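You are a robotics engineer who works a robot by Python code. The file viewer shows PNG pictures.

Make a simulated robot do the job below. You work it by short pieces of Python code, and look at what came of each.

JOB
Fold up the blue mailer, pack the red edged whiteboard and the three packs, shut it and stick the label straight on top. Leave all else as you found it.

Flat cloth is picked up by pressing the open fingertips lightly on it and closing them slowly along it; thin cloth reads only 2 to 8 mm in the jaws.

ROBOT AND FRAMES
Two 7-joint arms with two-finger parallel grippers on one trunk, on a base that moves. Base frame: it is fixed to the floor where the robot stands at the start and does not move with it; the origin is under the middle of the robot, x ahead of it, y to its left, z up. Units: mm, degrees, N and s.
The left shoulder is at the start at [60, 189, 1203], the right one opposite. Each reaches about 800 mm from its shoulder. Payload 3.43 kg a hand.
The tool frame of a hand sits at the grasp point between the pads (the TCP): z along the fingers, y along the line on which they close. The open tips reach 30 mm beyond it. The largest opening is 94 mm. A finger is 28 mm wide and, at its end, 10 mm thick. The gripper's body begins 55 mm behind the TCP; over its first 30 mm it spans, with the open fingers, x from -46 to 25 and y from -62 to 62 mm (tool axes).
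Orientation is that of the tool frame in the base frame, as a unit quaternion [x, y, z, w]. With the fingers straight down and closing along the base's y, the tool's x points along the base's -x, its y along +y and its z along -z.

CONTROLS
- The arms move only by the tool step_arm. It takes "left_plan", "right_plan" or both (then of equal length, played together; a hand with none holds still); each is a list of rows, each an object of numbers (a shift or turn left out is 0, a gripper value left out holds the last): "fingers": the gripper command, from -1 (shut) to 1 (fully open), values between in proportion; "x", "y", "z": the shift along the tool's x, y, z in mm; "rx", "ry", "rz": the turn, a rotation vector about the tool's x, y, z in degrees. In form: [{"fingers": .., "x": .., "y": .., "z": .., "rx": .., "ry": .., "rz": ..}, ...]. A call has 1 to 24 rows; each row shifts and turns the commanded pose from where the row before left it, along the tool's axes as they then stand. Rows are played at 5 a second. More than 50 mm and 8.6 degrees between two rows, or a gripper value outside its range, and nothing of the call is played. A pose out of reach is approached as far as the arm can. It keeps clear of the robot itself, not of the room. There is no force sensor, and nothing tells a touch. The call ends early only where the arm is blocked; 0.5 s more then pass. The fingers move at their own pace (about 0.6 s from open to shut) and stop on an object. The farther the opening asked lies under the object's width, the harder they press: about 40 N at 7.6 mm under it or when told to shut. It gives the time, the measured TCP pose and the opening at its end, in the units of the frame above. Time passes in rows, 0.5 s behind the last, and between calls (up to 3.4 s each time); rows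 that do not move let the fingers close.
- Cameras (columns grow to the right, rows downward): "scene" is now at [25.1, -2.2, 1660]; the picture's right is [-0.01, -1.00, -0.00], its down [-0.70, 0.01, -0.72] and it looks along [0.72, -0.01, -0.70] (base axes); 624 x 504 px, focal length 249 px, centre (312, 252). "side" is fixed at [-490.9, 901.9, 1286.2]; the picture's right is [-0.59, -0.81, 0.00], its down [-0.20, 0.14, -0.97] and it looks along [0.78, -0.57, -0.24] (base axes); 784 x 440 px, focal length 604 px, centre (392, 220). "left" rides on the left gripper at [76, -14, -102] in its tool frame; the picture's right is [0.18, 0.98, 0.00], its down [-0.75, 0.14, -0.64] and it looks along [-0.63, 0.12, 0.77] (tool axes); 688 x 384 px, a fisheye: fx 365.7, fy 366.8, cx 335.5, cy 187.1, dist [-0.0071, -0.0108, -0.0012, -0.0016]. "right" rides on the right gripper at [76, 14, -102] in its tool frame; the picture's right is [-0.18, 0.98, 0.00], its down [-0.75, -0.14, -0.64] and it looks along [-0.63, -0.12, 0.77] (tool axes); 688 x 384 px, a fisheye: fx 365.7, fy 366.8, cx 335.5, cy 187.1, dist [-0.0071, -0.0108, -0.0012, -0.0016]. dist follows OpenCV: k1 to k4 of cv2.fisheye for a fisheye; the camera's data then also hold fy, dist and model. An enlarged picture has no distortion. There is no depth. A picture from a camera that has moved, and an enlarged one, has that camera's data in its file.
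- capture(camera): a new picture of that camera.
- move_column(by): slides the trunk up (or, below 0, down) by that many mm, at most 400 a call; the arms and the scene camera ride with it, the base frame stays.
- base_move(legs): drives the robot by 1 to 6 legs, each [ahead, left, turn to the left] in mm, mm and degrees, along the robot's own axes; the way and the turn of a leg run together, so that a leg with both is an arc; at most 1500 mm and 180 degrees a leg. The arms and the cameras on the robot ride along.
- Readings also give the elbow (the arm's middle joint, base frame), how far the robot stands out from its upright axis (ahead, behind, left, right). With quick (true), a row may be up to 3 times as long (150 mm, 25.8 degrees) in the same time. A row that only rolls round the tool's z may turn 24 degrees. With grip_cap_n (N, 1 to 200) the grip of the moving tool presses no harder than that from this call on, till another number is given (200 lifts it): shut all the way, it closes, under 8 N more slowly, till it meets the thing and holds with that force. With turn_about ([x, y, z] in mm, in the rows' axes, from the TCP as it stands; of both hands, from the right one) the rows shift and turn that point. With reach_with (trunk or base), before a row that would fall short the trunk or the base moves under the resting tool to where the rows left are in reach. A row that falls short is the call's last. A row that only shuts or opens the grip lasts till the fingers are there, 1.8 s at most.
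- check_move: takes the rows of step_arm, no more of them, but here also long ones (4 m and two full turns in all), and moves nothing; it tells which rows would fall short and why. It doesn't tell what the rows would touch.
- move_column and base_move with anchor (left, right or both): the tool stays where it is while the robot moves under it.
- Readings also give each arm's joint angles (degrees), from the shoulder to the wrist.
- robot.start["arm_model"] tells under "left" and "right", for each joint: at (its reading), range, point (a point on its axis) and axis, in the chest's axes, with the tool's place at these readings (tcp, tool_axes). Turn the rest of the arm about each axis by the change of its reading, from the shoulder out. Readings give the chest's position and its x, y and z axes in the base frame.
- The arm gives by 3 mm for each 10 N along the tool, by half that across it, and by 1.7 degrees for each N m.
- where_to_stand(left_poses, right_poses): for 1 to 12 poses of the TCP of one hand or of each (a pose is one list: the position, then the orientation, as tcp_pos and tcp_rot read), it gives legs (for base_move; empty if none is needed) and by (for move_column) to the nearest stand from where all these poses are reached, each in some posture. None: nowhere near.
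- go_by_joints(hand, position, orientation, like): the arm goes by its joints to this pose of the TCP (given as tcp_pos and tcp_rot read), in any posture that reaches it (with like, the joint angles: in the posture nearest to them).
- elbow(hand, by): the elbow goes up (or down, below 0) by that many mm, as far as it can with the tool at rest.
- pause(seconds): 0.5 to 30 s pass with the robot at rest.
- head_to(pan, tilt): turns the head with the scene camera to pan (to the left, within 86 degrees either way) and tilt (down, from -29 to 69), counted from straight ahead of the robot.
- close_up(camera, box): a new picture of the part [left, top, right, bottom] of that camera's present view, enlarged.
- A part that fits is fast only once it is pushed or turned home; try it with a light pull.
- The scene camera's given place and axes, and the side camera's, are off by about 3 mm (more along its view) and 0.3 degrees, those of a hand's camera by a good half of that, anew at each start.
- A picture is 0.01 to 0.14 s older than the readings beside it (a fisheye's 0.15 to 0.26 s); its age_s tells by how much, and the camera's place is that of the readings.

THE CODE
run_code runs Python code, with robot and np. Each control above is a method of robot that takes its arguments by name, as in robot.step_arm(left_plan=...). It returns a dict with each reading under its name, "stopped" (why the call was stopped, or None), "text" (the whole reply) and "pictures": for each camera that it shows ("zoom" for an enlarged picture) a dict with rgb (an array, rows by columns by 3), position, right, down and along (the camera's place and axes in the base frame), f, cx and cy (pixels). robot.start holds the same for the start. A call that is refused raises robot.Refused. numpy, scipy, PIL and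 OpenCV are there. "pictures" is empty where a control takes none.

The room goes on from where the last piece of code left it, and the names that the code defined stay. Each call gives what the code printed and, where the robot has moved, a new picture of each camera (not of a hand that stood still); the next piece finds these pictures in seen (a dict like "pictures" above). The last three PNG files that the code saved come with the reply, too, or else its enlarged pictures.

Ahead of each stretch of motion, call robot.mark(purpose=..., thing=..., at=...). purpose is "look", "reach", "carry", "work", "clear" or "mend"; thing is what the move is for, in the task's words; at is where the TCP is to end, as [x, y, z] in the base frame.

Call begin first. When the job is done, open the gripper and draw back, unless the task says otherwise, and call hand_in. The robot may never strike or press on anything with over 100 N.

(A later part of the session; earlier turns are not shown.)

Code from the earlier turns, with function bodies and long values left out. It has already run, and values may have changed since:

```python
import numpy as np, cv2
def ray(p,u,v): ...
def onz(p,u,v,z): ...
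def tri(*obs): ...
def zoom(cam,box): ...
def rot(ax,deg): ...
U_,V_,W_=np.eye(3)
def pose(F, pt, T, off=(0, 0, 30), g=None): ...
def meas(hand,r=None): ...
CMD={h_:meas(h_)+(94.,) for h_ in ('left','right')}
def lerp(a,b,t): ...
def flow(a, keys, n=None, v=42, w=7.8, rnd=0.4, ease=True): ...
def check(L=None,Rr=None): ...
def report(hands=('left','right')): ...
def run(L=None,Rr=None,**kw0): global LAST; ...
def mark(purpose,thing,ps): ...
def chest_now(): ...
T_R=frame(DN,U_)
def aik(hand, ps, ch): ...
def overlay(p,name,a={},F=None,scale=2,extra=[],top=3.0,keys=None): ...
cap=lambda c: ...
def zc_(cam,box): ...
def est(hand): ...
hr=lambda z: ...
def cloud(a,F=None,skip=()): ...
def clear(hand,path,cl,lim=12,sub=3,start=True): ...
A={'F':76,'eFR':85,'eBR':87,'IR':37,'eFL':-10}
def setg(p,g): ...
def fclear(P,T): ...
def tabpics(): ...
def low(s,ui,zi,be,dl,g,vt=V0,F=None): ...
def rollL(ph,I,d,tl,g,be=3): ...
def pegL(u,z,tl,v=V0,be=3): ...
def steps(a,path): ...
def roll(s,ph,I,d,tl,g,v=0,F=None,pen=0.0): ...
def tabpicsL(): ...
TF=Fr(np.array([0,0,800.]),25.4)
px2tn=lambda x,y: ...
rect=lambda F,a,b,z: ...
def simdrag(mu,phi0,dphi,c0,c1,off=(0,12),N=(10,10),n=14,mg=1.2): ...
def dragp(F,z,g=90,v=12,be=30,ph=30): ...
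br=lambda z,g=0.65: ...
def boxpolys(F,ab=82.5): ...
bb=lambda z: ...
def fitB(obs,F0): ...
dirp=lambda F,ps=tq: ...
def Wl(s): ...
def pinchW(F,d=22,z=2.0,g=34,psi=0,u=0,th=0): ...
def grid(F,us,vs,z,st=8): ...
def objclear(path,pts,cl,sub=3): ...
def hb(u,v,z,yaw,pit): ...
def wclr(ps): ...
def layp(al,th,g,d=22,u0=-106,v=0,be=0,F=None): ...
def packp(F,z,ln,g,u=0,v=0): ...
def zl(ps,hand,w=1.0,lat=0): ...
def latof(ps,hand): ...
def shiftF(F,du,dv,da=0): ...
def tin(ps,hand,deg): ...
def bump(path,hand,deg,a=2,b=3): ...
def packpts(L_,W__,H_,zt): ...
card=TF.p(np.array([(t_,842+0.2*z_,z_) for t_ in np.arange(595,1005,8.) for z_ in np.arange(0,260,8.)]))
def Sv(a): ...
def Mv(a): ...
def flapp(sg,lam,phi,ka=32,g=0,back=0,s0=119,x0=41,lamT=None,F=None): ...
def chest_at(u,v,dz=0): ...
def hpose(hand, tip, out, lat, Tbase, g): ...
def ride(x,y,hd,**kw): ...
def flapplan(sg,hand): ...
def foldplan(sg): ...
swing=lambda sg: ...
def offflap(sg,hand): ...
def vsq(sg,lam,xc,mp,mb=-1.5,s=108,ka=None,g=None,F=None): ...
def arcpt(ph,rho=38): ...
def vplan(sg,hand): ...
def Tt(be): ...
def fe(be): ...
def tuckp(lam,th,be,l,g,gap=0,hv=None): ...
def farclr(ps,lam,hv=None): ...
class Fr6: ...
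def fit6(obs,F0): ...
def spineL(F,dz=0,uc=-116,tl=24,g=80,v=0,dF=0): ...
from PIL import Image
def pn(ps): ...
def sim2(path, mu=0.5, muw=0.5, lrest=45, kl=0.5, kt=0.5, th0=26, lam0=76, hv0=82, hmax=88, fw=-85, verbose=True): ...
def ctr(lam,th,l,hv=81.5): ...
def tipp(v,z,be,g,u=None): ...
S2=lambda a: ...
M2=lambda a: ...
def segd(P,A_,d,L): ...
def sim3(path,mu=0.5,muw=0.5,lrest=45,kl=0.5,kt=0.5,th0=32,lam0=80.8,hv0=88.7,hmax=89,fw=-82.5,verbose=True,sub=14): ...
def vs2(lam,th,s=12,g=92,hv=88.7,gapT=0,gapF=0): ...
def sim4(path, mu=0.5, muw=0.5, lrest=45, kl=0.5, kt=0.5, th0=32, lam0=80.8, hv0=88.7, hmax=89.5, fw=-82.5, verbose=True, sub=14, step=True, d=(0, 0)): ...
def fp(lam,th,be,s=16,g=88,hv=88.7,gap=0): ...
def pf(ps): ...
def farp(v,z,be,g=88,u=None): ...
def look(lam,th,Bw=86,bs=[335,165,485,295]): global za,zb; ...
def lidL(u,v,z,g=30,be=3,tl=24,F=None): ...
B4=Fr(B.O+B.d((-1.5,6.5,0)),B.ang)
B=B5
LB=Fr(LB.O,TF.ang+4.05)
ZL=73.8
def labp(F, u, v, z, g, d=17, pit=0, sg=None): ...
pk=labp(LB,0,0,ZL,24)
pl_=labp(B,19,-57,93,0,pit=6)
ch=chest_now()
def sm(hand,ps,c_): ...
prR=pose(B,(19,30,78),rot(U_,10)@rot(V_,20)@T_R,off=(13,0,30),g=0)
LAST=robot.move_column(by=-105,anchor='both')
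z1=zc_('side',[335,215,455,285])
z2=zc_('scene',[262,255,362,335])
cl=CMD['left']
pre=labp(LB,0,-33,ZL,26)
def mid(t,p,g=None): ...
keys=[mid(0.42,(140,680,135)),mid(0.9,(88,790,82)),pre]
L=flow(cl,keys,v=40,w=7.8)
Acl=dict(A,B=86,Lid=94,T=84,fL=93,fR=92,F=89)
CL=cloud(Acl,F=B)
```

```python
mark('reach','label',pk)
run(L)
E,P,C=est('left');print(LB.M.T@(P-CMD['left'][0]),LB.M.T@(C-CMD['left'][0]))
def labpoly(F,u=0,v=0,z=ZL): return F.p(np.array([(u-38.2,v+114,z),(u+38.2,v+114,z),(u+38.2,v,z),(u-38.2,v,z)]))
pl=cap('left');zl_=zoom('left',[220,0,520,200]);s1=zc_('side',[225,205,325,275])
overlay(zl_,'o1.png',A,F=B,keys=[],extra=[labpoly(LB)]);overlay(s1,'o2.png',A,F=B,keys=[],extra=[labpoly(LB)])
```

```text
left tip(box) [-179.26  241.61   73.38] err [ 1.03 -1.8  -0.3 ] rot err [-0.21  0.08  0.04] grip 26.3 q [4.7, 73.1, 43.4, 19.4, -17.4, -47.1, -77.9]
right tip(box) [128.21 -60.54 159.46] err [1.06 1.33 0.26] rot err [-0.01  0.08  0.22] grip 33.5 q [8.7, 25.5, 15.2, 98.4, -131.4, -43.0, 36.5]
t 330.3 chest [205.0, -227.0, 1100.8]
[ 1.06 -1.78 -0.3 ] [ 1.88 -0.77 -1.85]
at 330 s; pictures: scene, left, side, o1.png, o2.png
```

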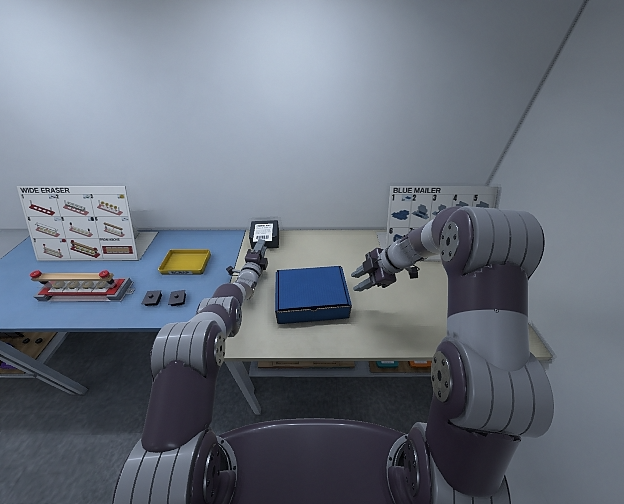

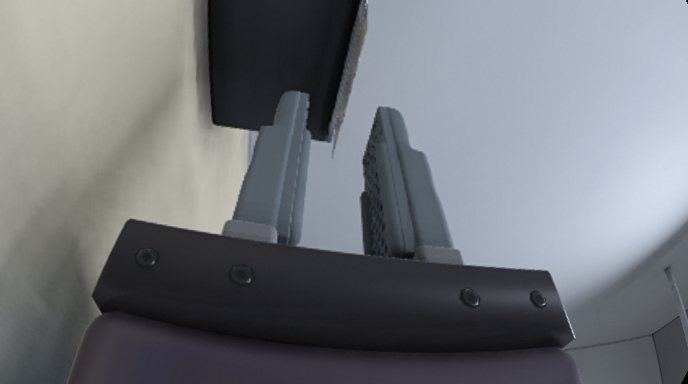

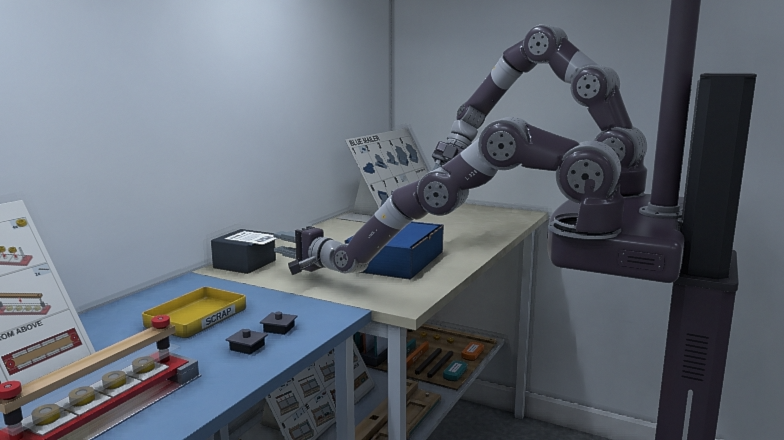

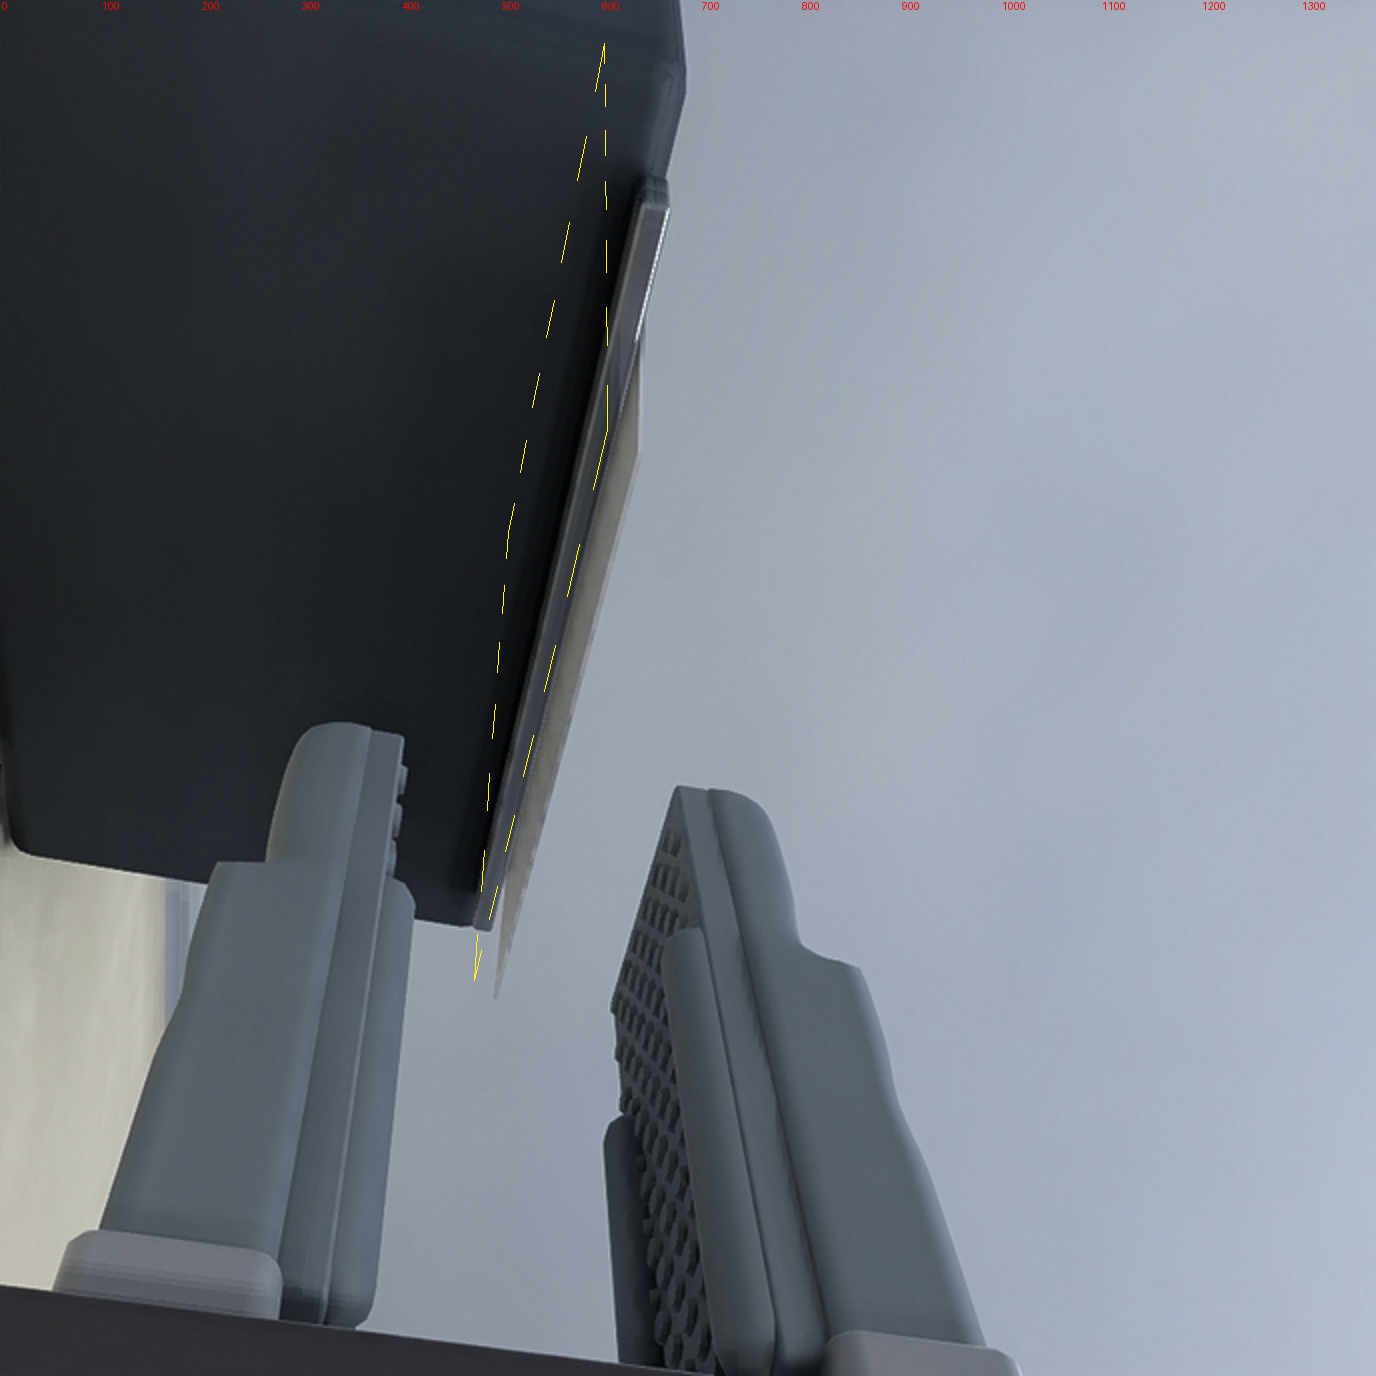

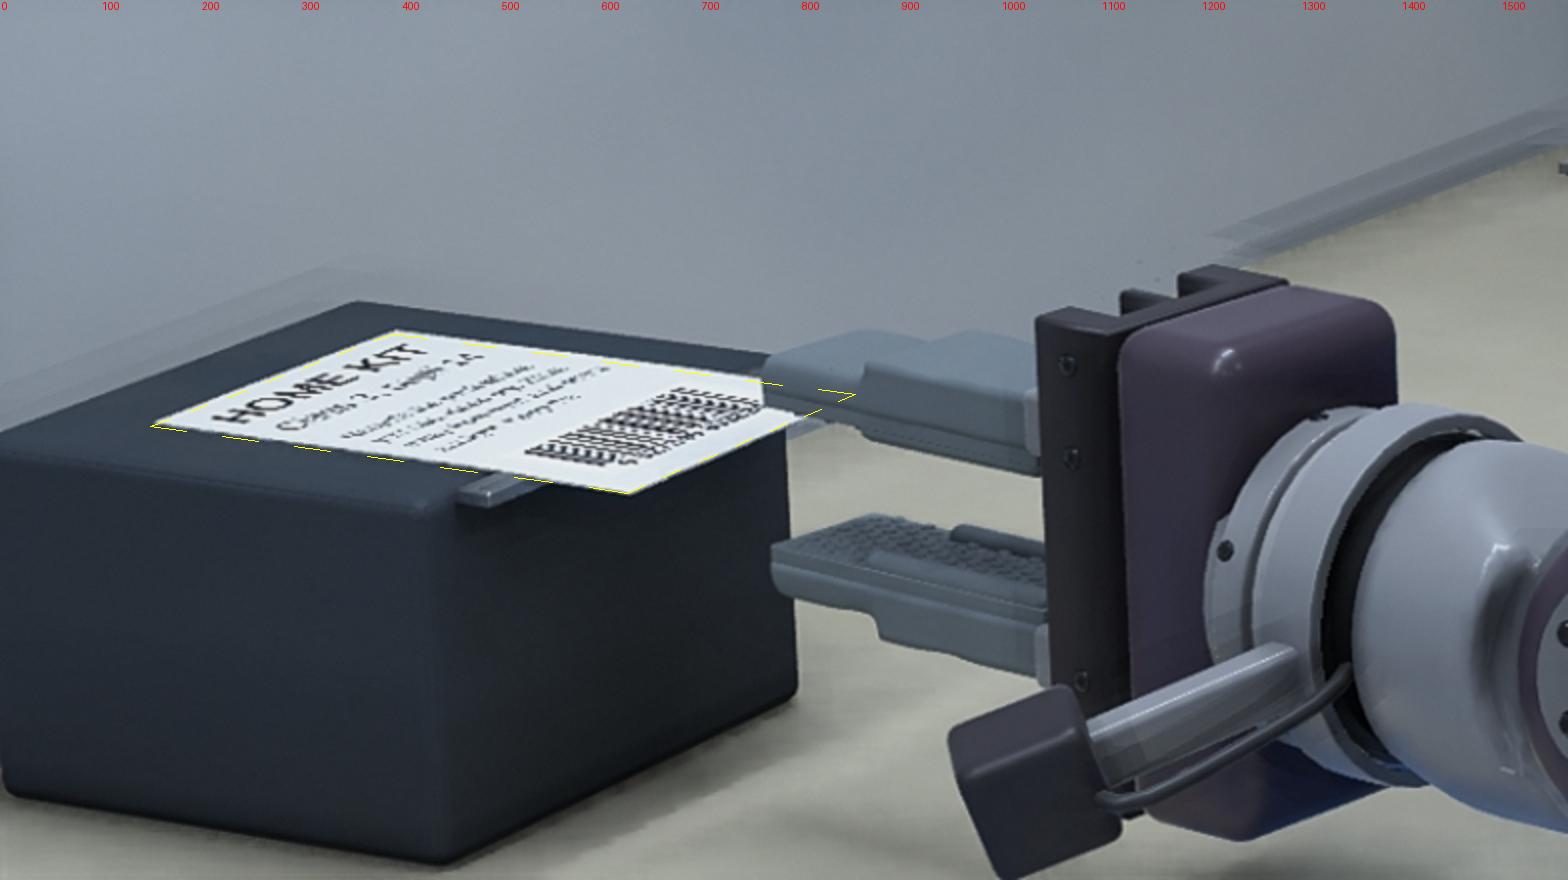

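```python
P,T=meas('left');m=np.array([76,-14.1,-102.])
def toolray(p,px):
    o,d=ray(p,px[0]/2,px[1]/2);return m,T.T@d
for px in ((403,737),(677,787)):
    o,d=toolray(zl_,px);x=o+d*(13-o[0])/d[0];print('pad corner',x.round(1))
for px,u in (((638,457),-38.2),((495,998),38.2)):
    X=T.T@(LB.p((u,0,ZL))-E);o,d=toolray(zl_,px);x=o+d*np.linalg.norm(X-o);print('label corner',x.round(1),'pred',X.round(1))
o,d=toolray(zl_,(668,208));X=T.T@(LB.p((-50,24,ZL))-E);print('bar',(o+d*np.linalg.norm(X-o)).round(1),X.round(1))
```

```text
pad corner [ 13.  -12.6  29.2]
pad corner [13.  15.7 28.7]
label corner [40.9  5.3 37.8] pred [42.4  1.2 38.7]
label corner [-33.8   5.3  53.1] pred [-32.4   1.3  54.5]
bar [58.4  5.5 59.2] [58.9  1.3 59.7]
at 330 s; pictures: none, as the robot has not moved
```

```python
ZG=ZL+4.0;DP=18.5
L=[labp(LB,0,-26,ZG-1.5,26,d=DP),labp(LB,0,-13,ZG,24,d=DP),labp(LB,0,-3,ZG,20,d=DP),labp(LB,0,0,ZG,14,d=DP),labp(LB,0,0,ZG,14,d=DP),labp(LB,0,0,ZG,6,d=DP),labp(LB,0,0,ZG,0,d=DP),labp(LB,0,0,ZG,0,d=DP)]
mark('reach','label',L[-1])
run(L)
zl_=zoom('left',[220,0,520,200]);s1=zc_('side',[215,205,315,275])
overlay(zl_,'o1.png',A,F=B,keys=[]);overlay(s1,'o2.png',A,F=B,keys=[],extra=[labpoly(LB)])
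```

```text
left tip(box) [-178.14  277.51   76.67] err [ 1.48 -0.37 -1.1 ] rot err [-0.07 -0.03 -0.14] grip 0.1 q [4.7, 86.6, 26.4, 14.4, -20.4, -39.3, -73.9]
right tip(box) [128.19 -60.18 159.26] err [1.04 1.69 0.06] rot err [-0.01  0.08  0.22] grip 33.5 q [8.7, 25.5, 15.2, 98.4, -131.4, -43.0, 36.5]
t 332.7 chest [205.7, -228.5, 1099.2]
at 333 s; pictures: scene, left, side, o1.png, o2.png
```

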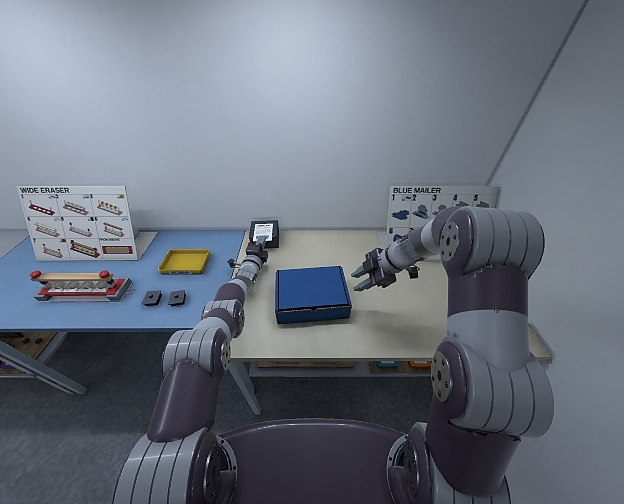

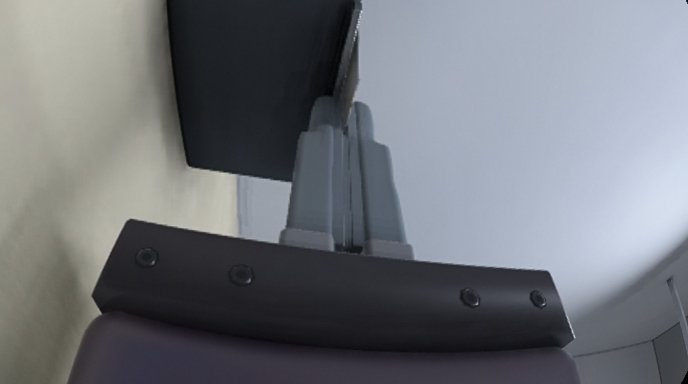

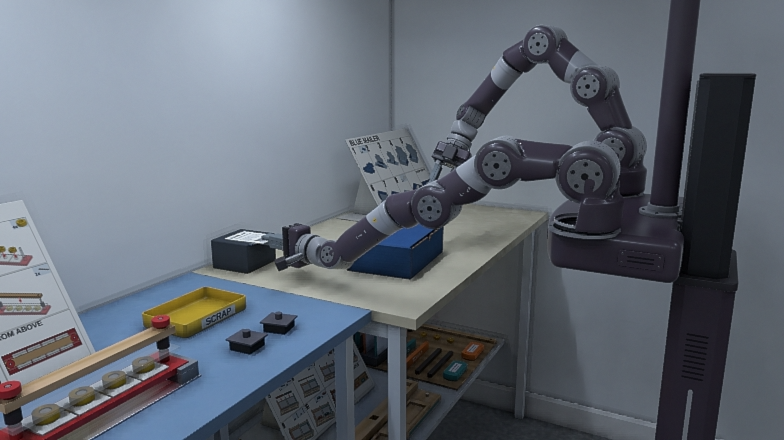

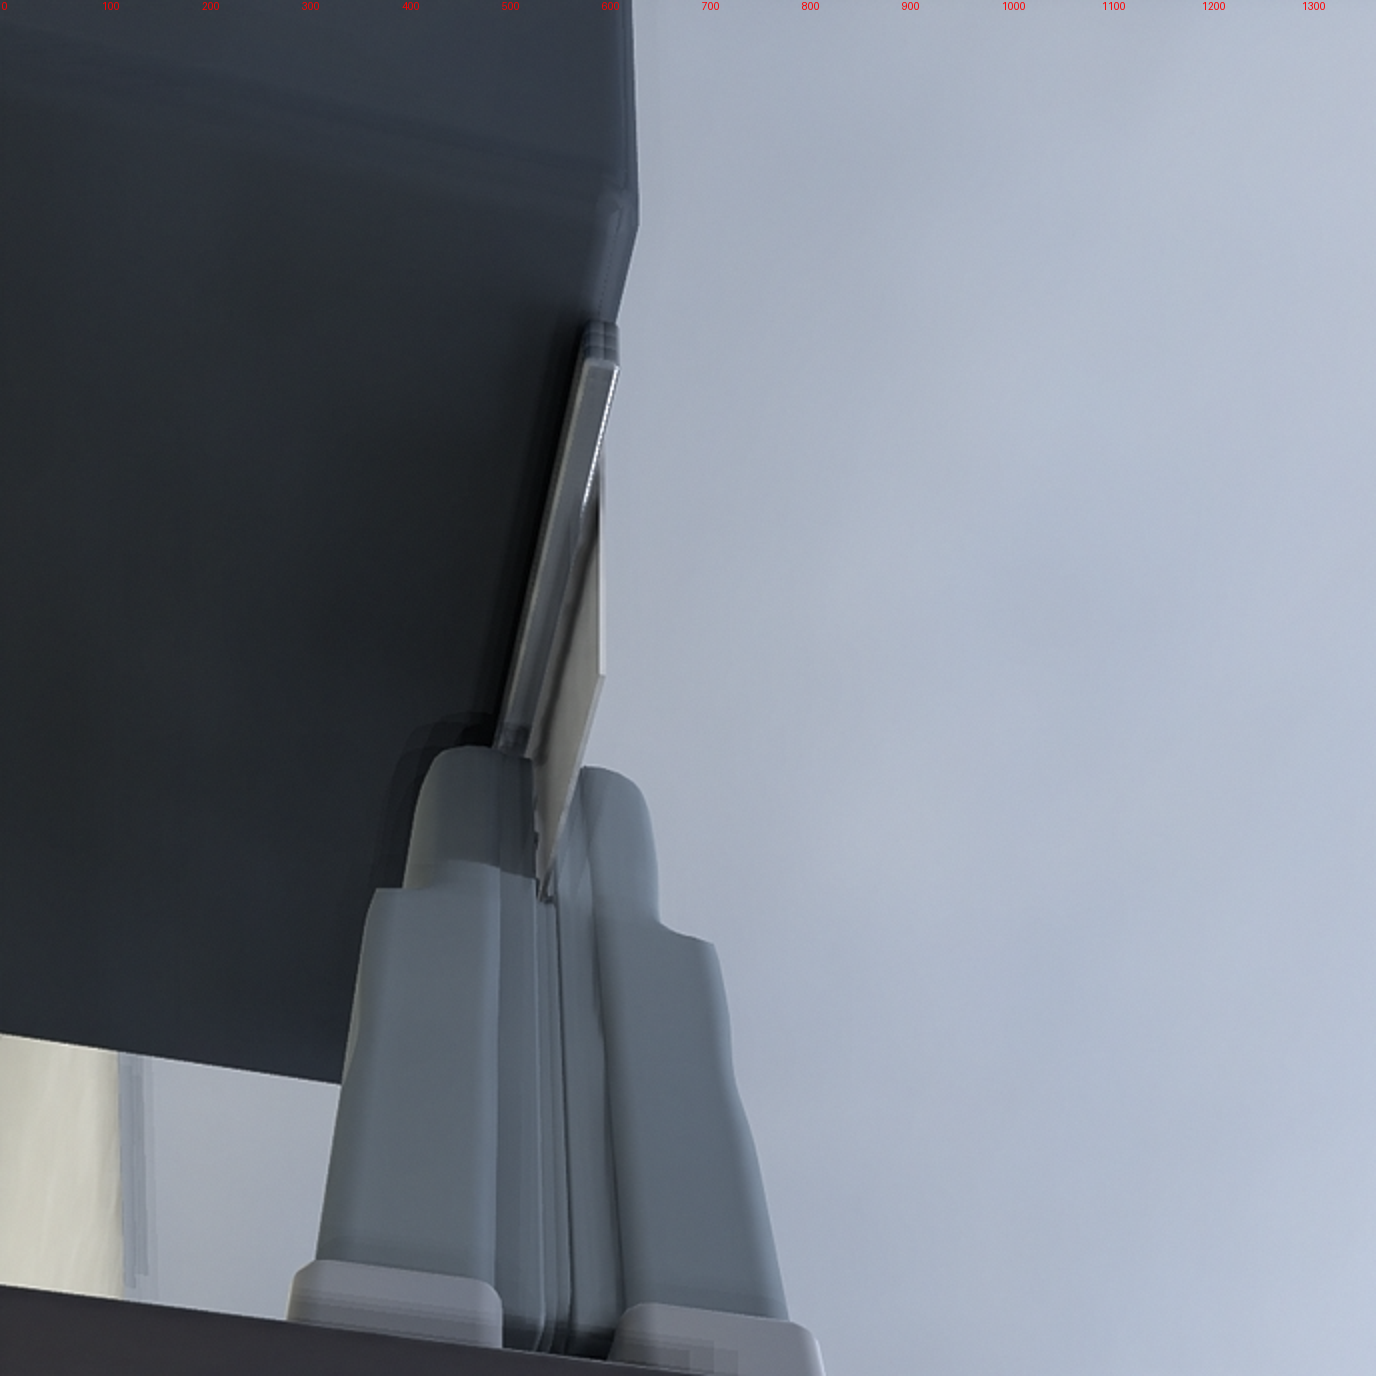

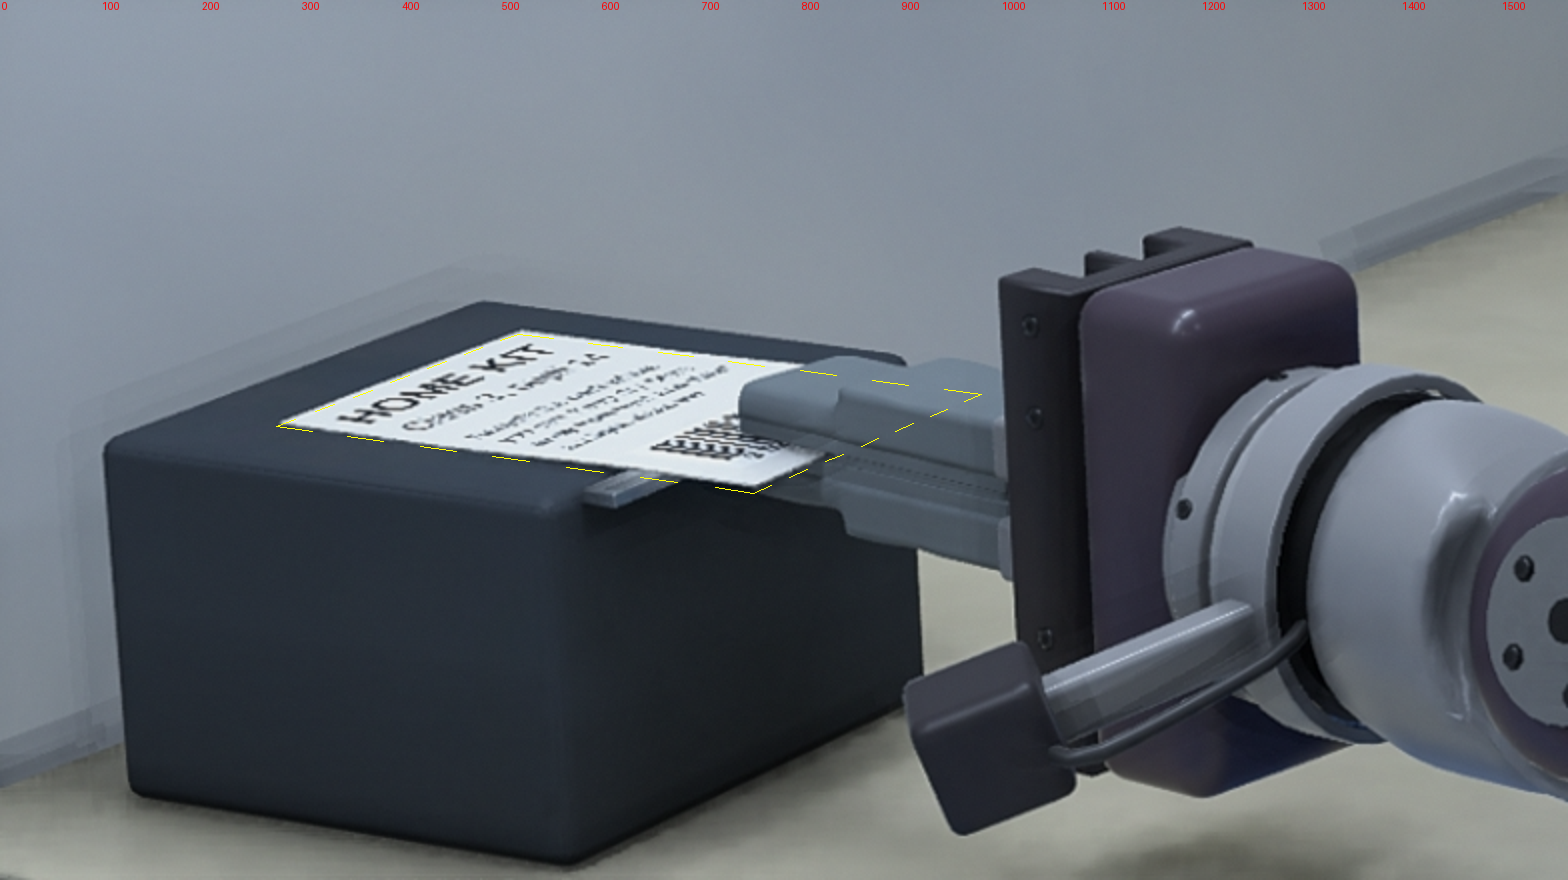

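```python
L=[labp(LB,0,-0.5,ZG+4,0,d=DP),labp(LB,0,-2,ZG+11,0,d=DP),labp(LB,0,-5,ZG+19,0,d=DP),labp(LB,0,-9,ZG+27,0,d=DP),labp(LB,0,-12,ZG+31,0,d=DP)]
mark('carry','label',pl_)
run(L)
zl_=zoom('left',[220,0,520,200]);s1=zc_('side',[210,195,320,275])
overlay(zl_,'o1.png',A,F=B,keys=[]);overlay(s1,'o2.png',A,F=B,keys=[],extra=[labpoly(LB,0,-12,ZL+32)])
```

```text
left tip(box) [-177.05  265.12  107.43] err [ 2.86 -0.78 -1.3 ] rot err [-0.15 -0.06  0.04] grip 0.1 q [4.6, 72.8, 38.5, 19.1, -19.1, -41.9, -75.5]
right tip(box) [128.27 -60.23 159.16] err [ 1.13  1.64 -0.04] rot err [-0.01  0.08  0.22] grip 33.5 q [8.7, 25.5, 15.2, 98.4, -131.4, -43.0, 36.6]
t 334.2 chest [205.4, -228.6, 1099.1]
at 334 s; pictures: scene, left, side, o1.png, o2.png
```

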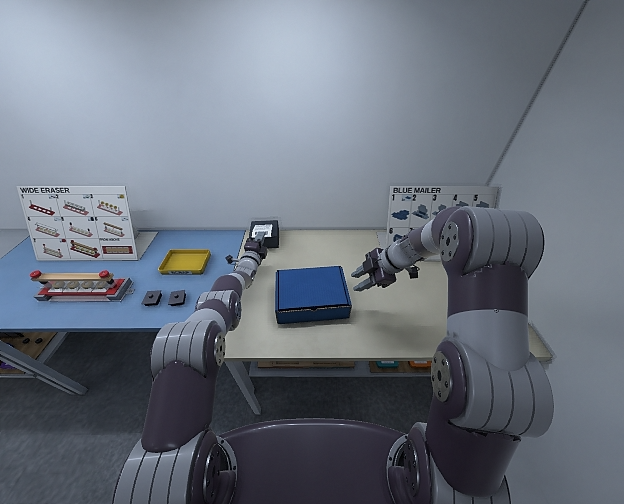

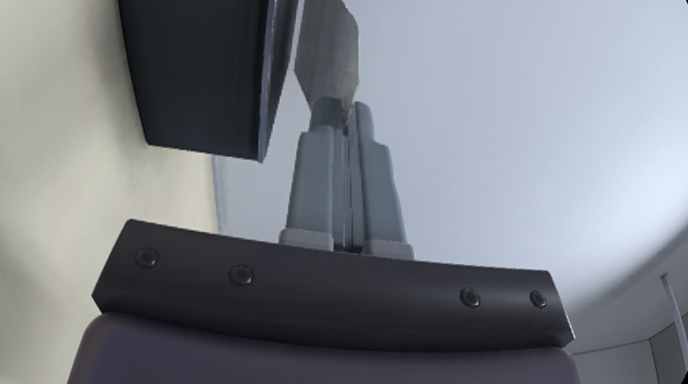

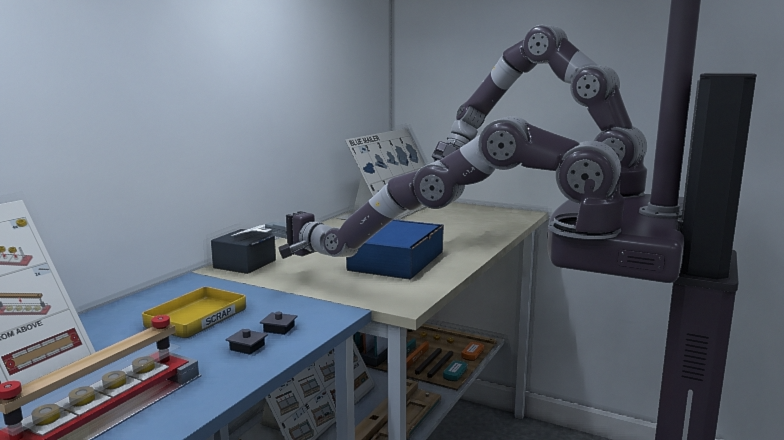

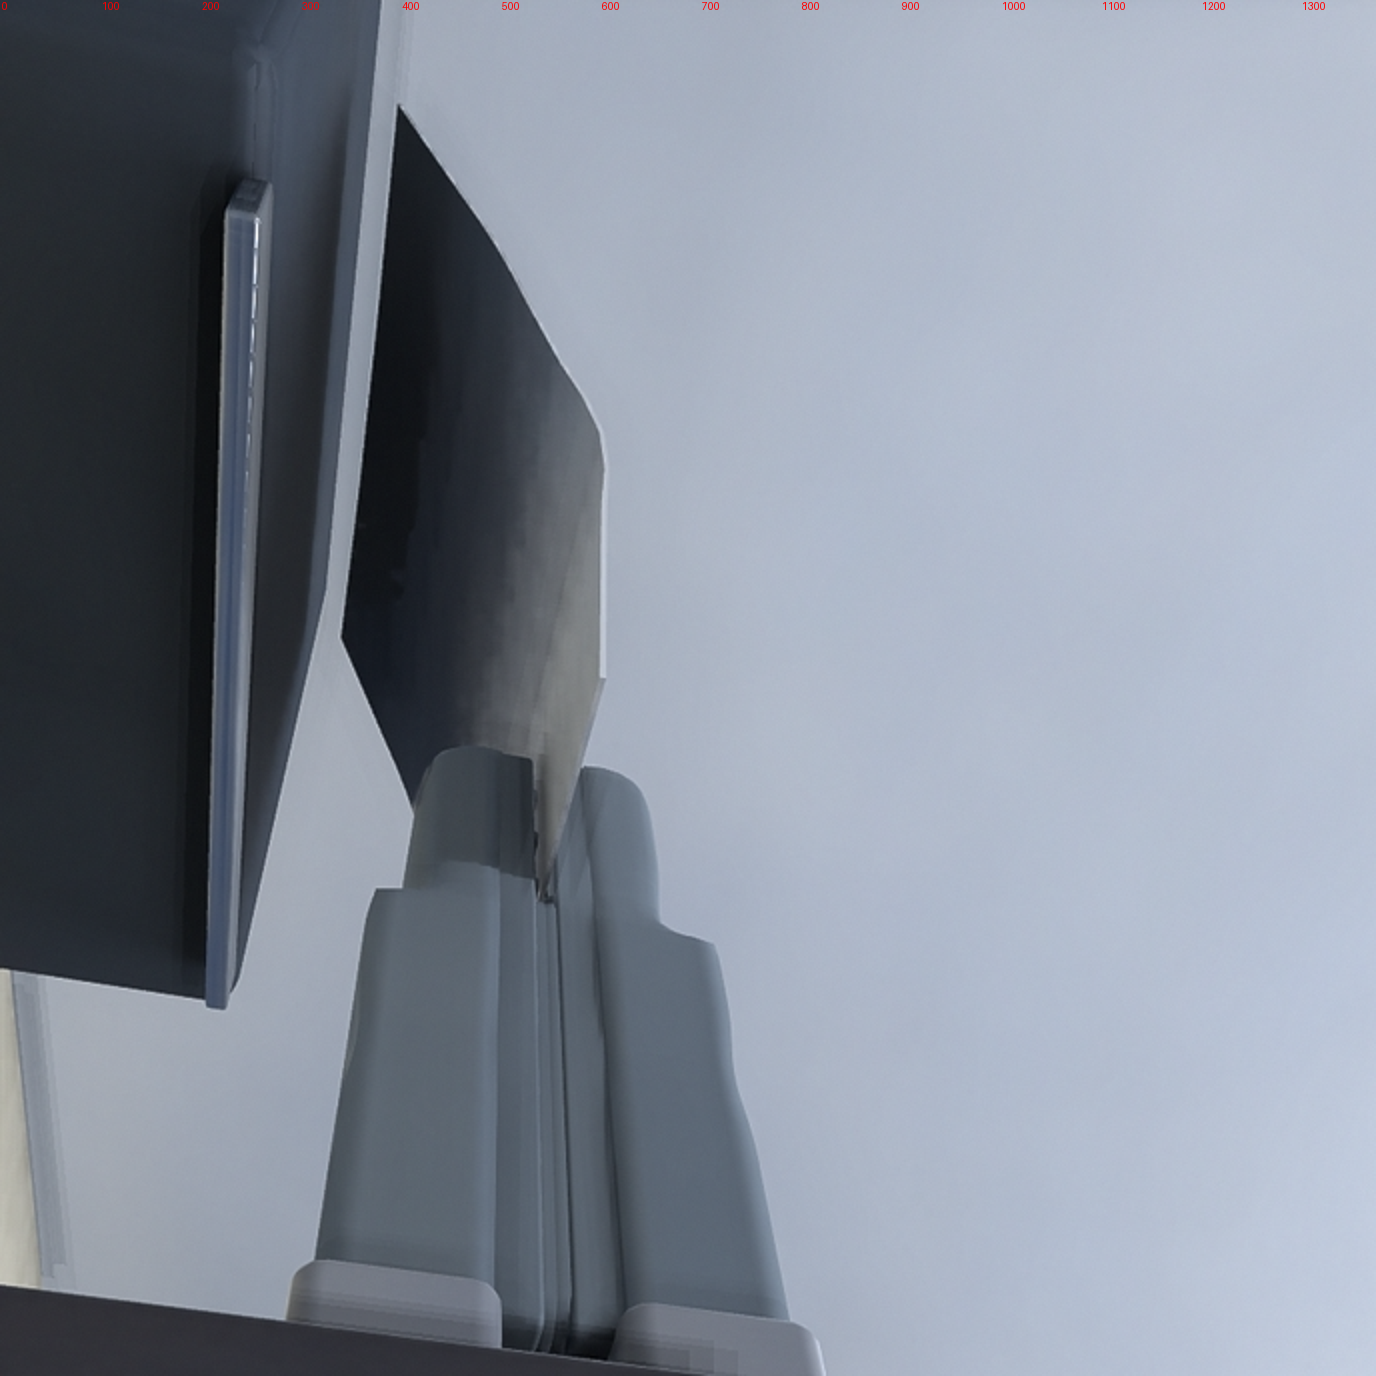

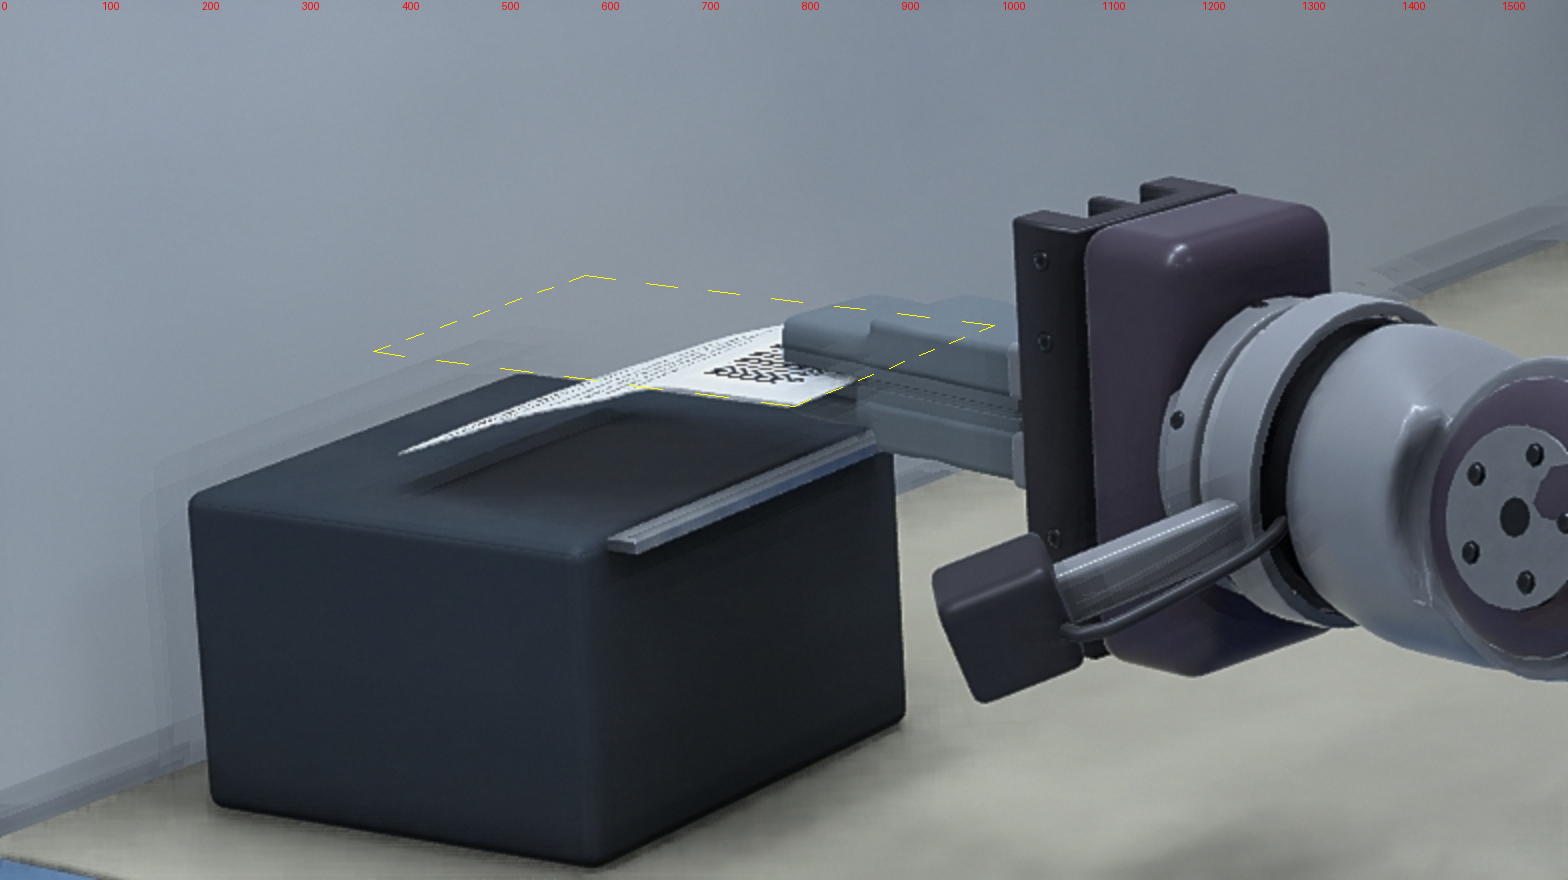

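```python
s2=zc_('scene',[240,212,288,252]);z2=zc_('scene',[268,258,358,330]);z1=zc_('side',[335,215,455,285])
for i,z in enumerate((s2,z2)): br(z,0.8).resize((z['rgb'].shape[1]*2,z['rgb'].shape[0]*2),Image.BICUBIC).save(f'o{i+1}.png')
zc=zc_('scene',[385,183,505,265]);br(zc,0.8).resize((1248,1008),Image.BICUBIC).save('o3.png')
```

```text
at 334 s; pictures: o1.png, o2.png, o3.png
```

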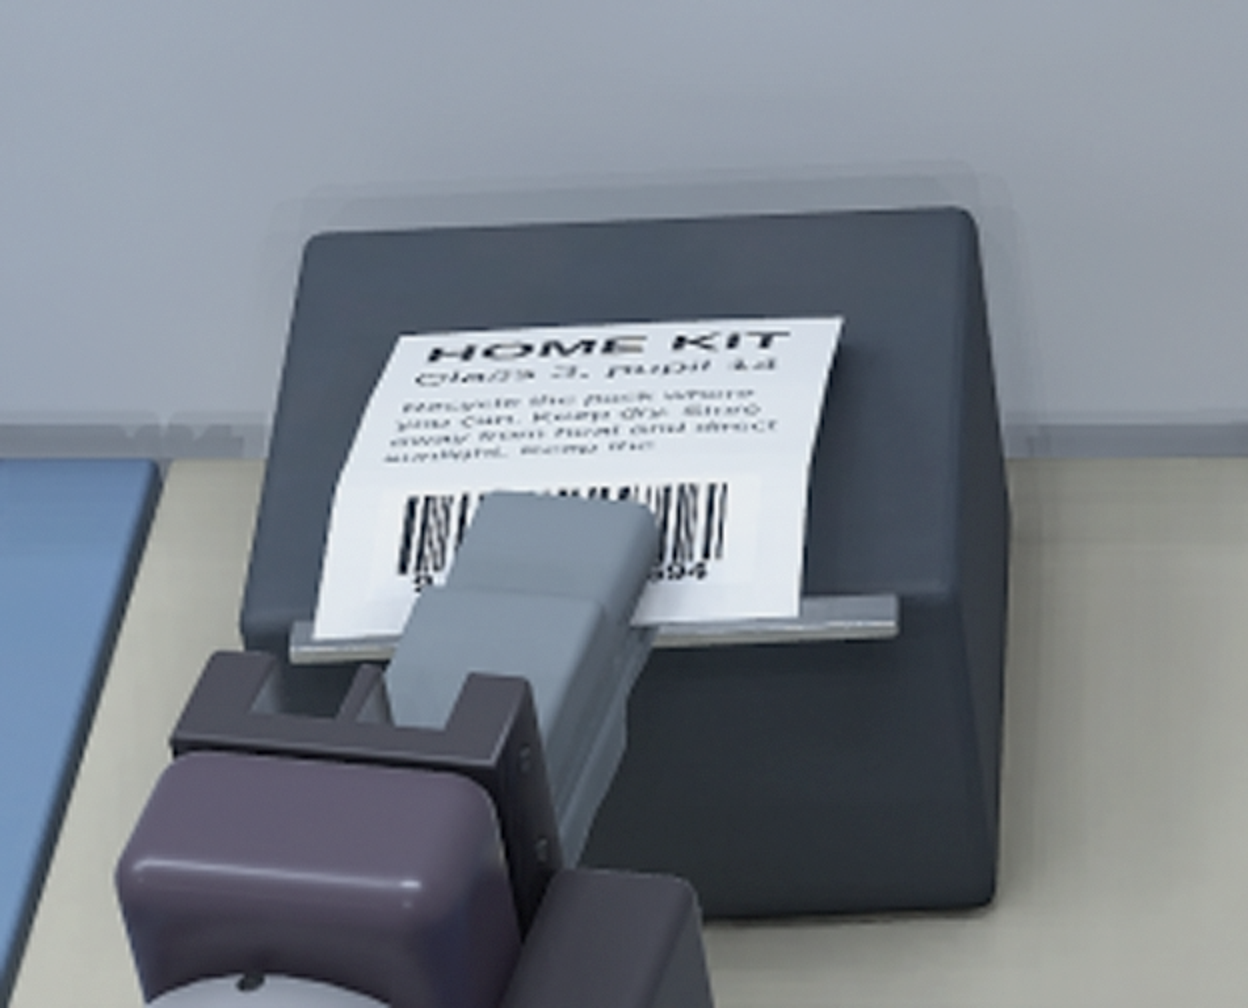

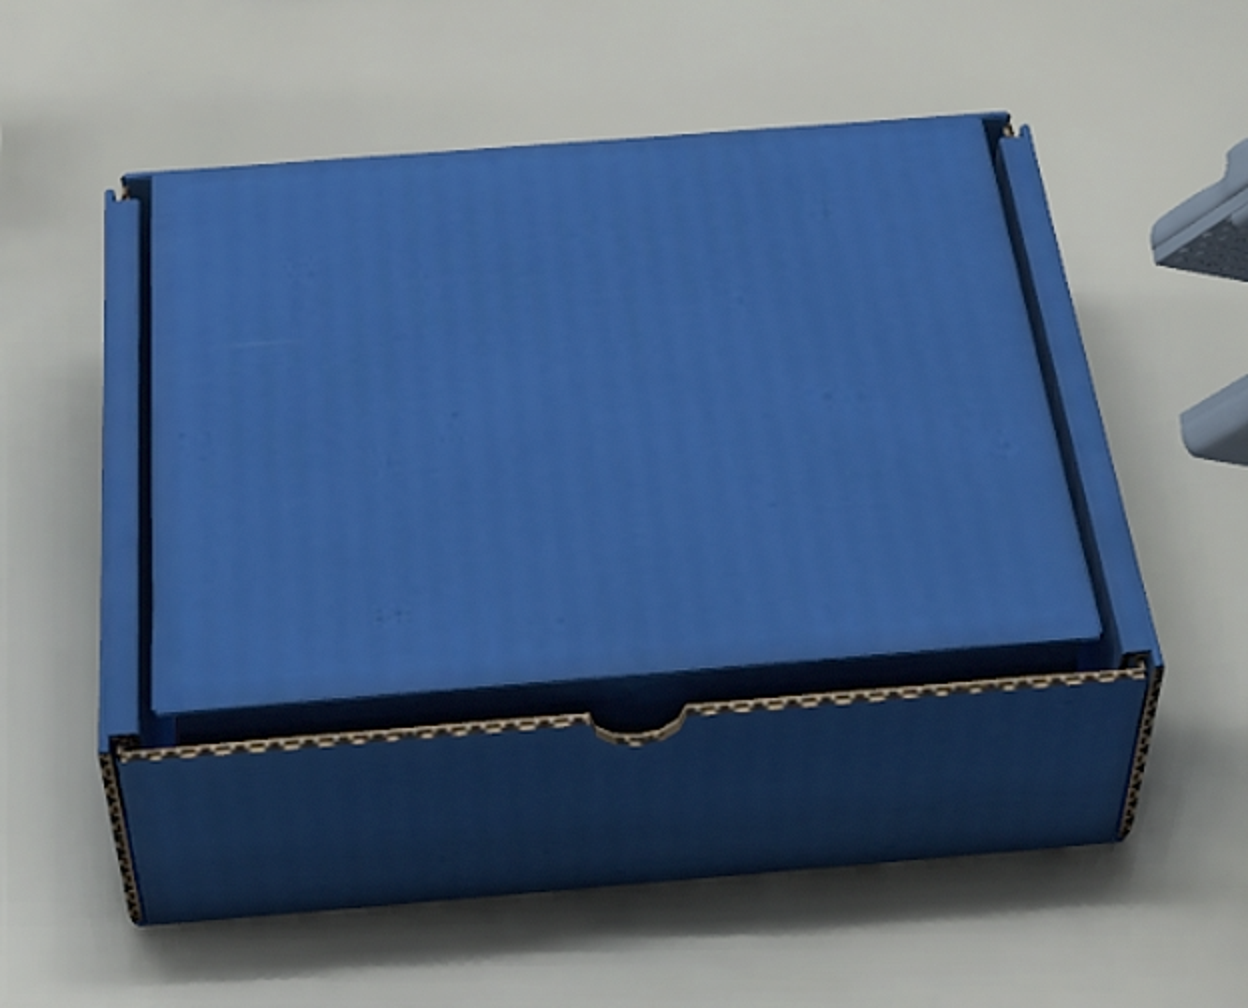

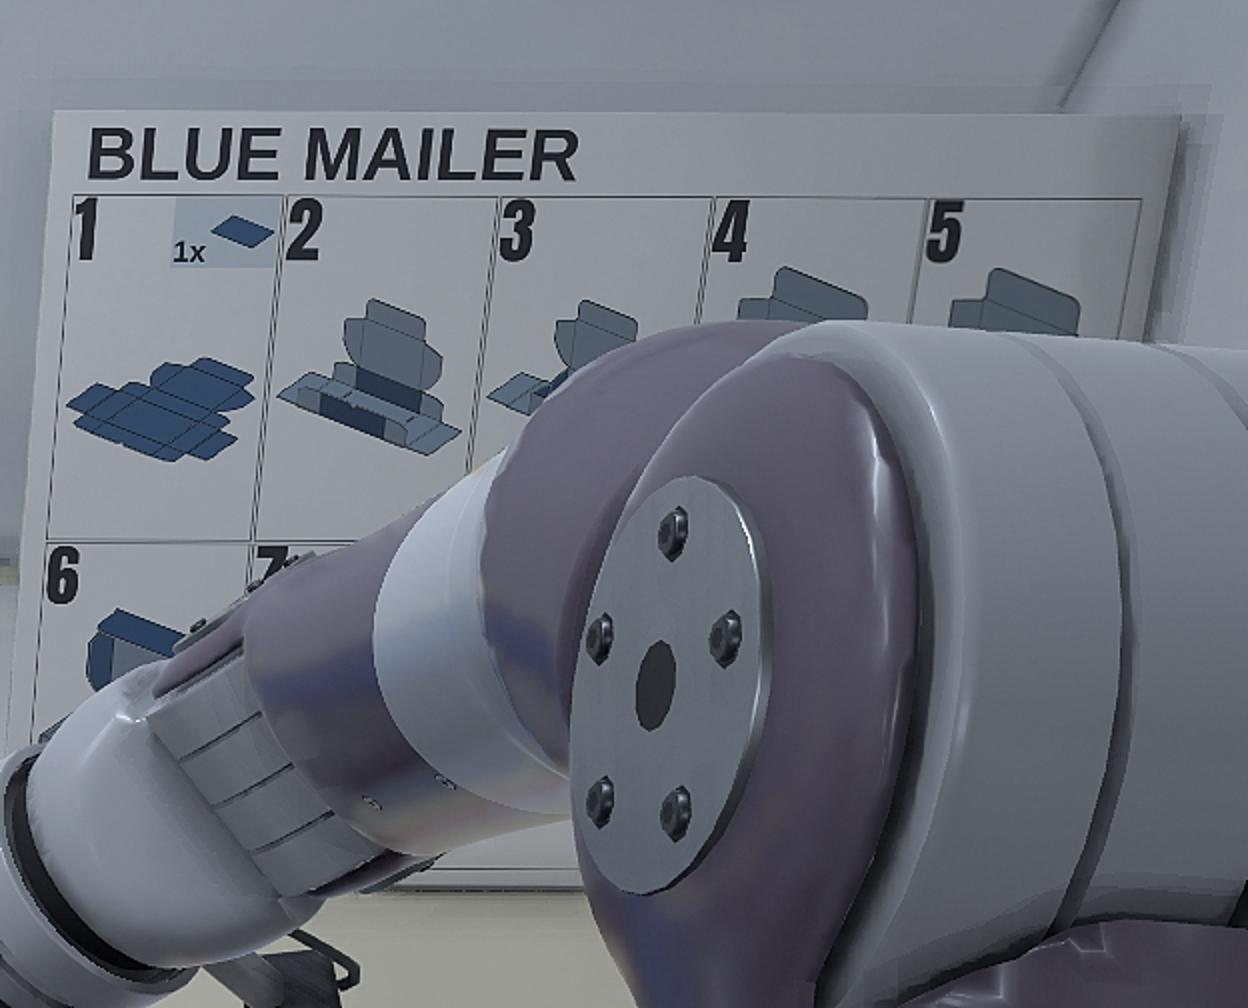

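```python
Z0t=TF.O[2]
cs=[(152,178),(983,119),(1100,636),(153,713)]
Pc=np.array([B.inv(onz(z2,x/2,y/2,Z0t+77.9)) for x,y in cs]);print(Pc.round(1))
aa=[np.degrees(np.arctan2(*(Pc[1]-Pc[0])[1::-1])),np.degrees(np.arctan2(*(Pc[2]-Pc[3])[1::-1])),np.degrees(np.arctan2(-(Pc[0]-Pc[3])[0],(Pc[0]-Pc[3])[1])),np.degrees(np.arctan2(-(Pc[1]-Pc[2])[0],(Pc[1]-Pc[2])[1]))];print(np.round(aa,2))
for n,a,b in (('farL',(399,455),(399,335)),('nearL',(795,406),(313,640)),('h1L',(645,389),(338,482))):
    x,r=tri((s1,a[0]/2,a[1]/2),(s2,b[0]/2,b[1]/2));print(n,LB.inv(x).round(1),r)
zc=zc_('side',[400,168,432,204]);br(zc,0.8).resize((1568,880),Image.BICUBIC).save('o1.png')
# flatten the card's last panel
print(card if not hasattr(card,'shape') else card.shape)
```

```text
[[-111.3   87.1   77.9]
 [ 109.    88.2   77.9]
 [ 108.7  -75.6   77.9]
 [-110.3  -76.7   77.9]]
[ 0.28  0.27  0.35 -0.08]
farL [-37.6  97.2  82.4] [0.3, 0.3]
nearL [-37.7 -11.5 105.9] [0.3, 0.3]
h1L [-37.6  28.4 105.4] [0.4, 0.4]
(1716, 3)
at 334 s; pictures: o1.png
```

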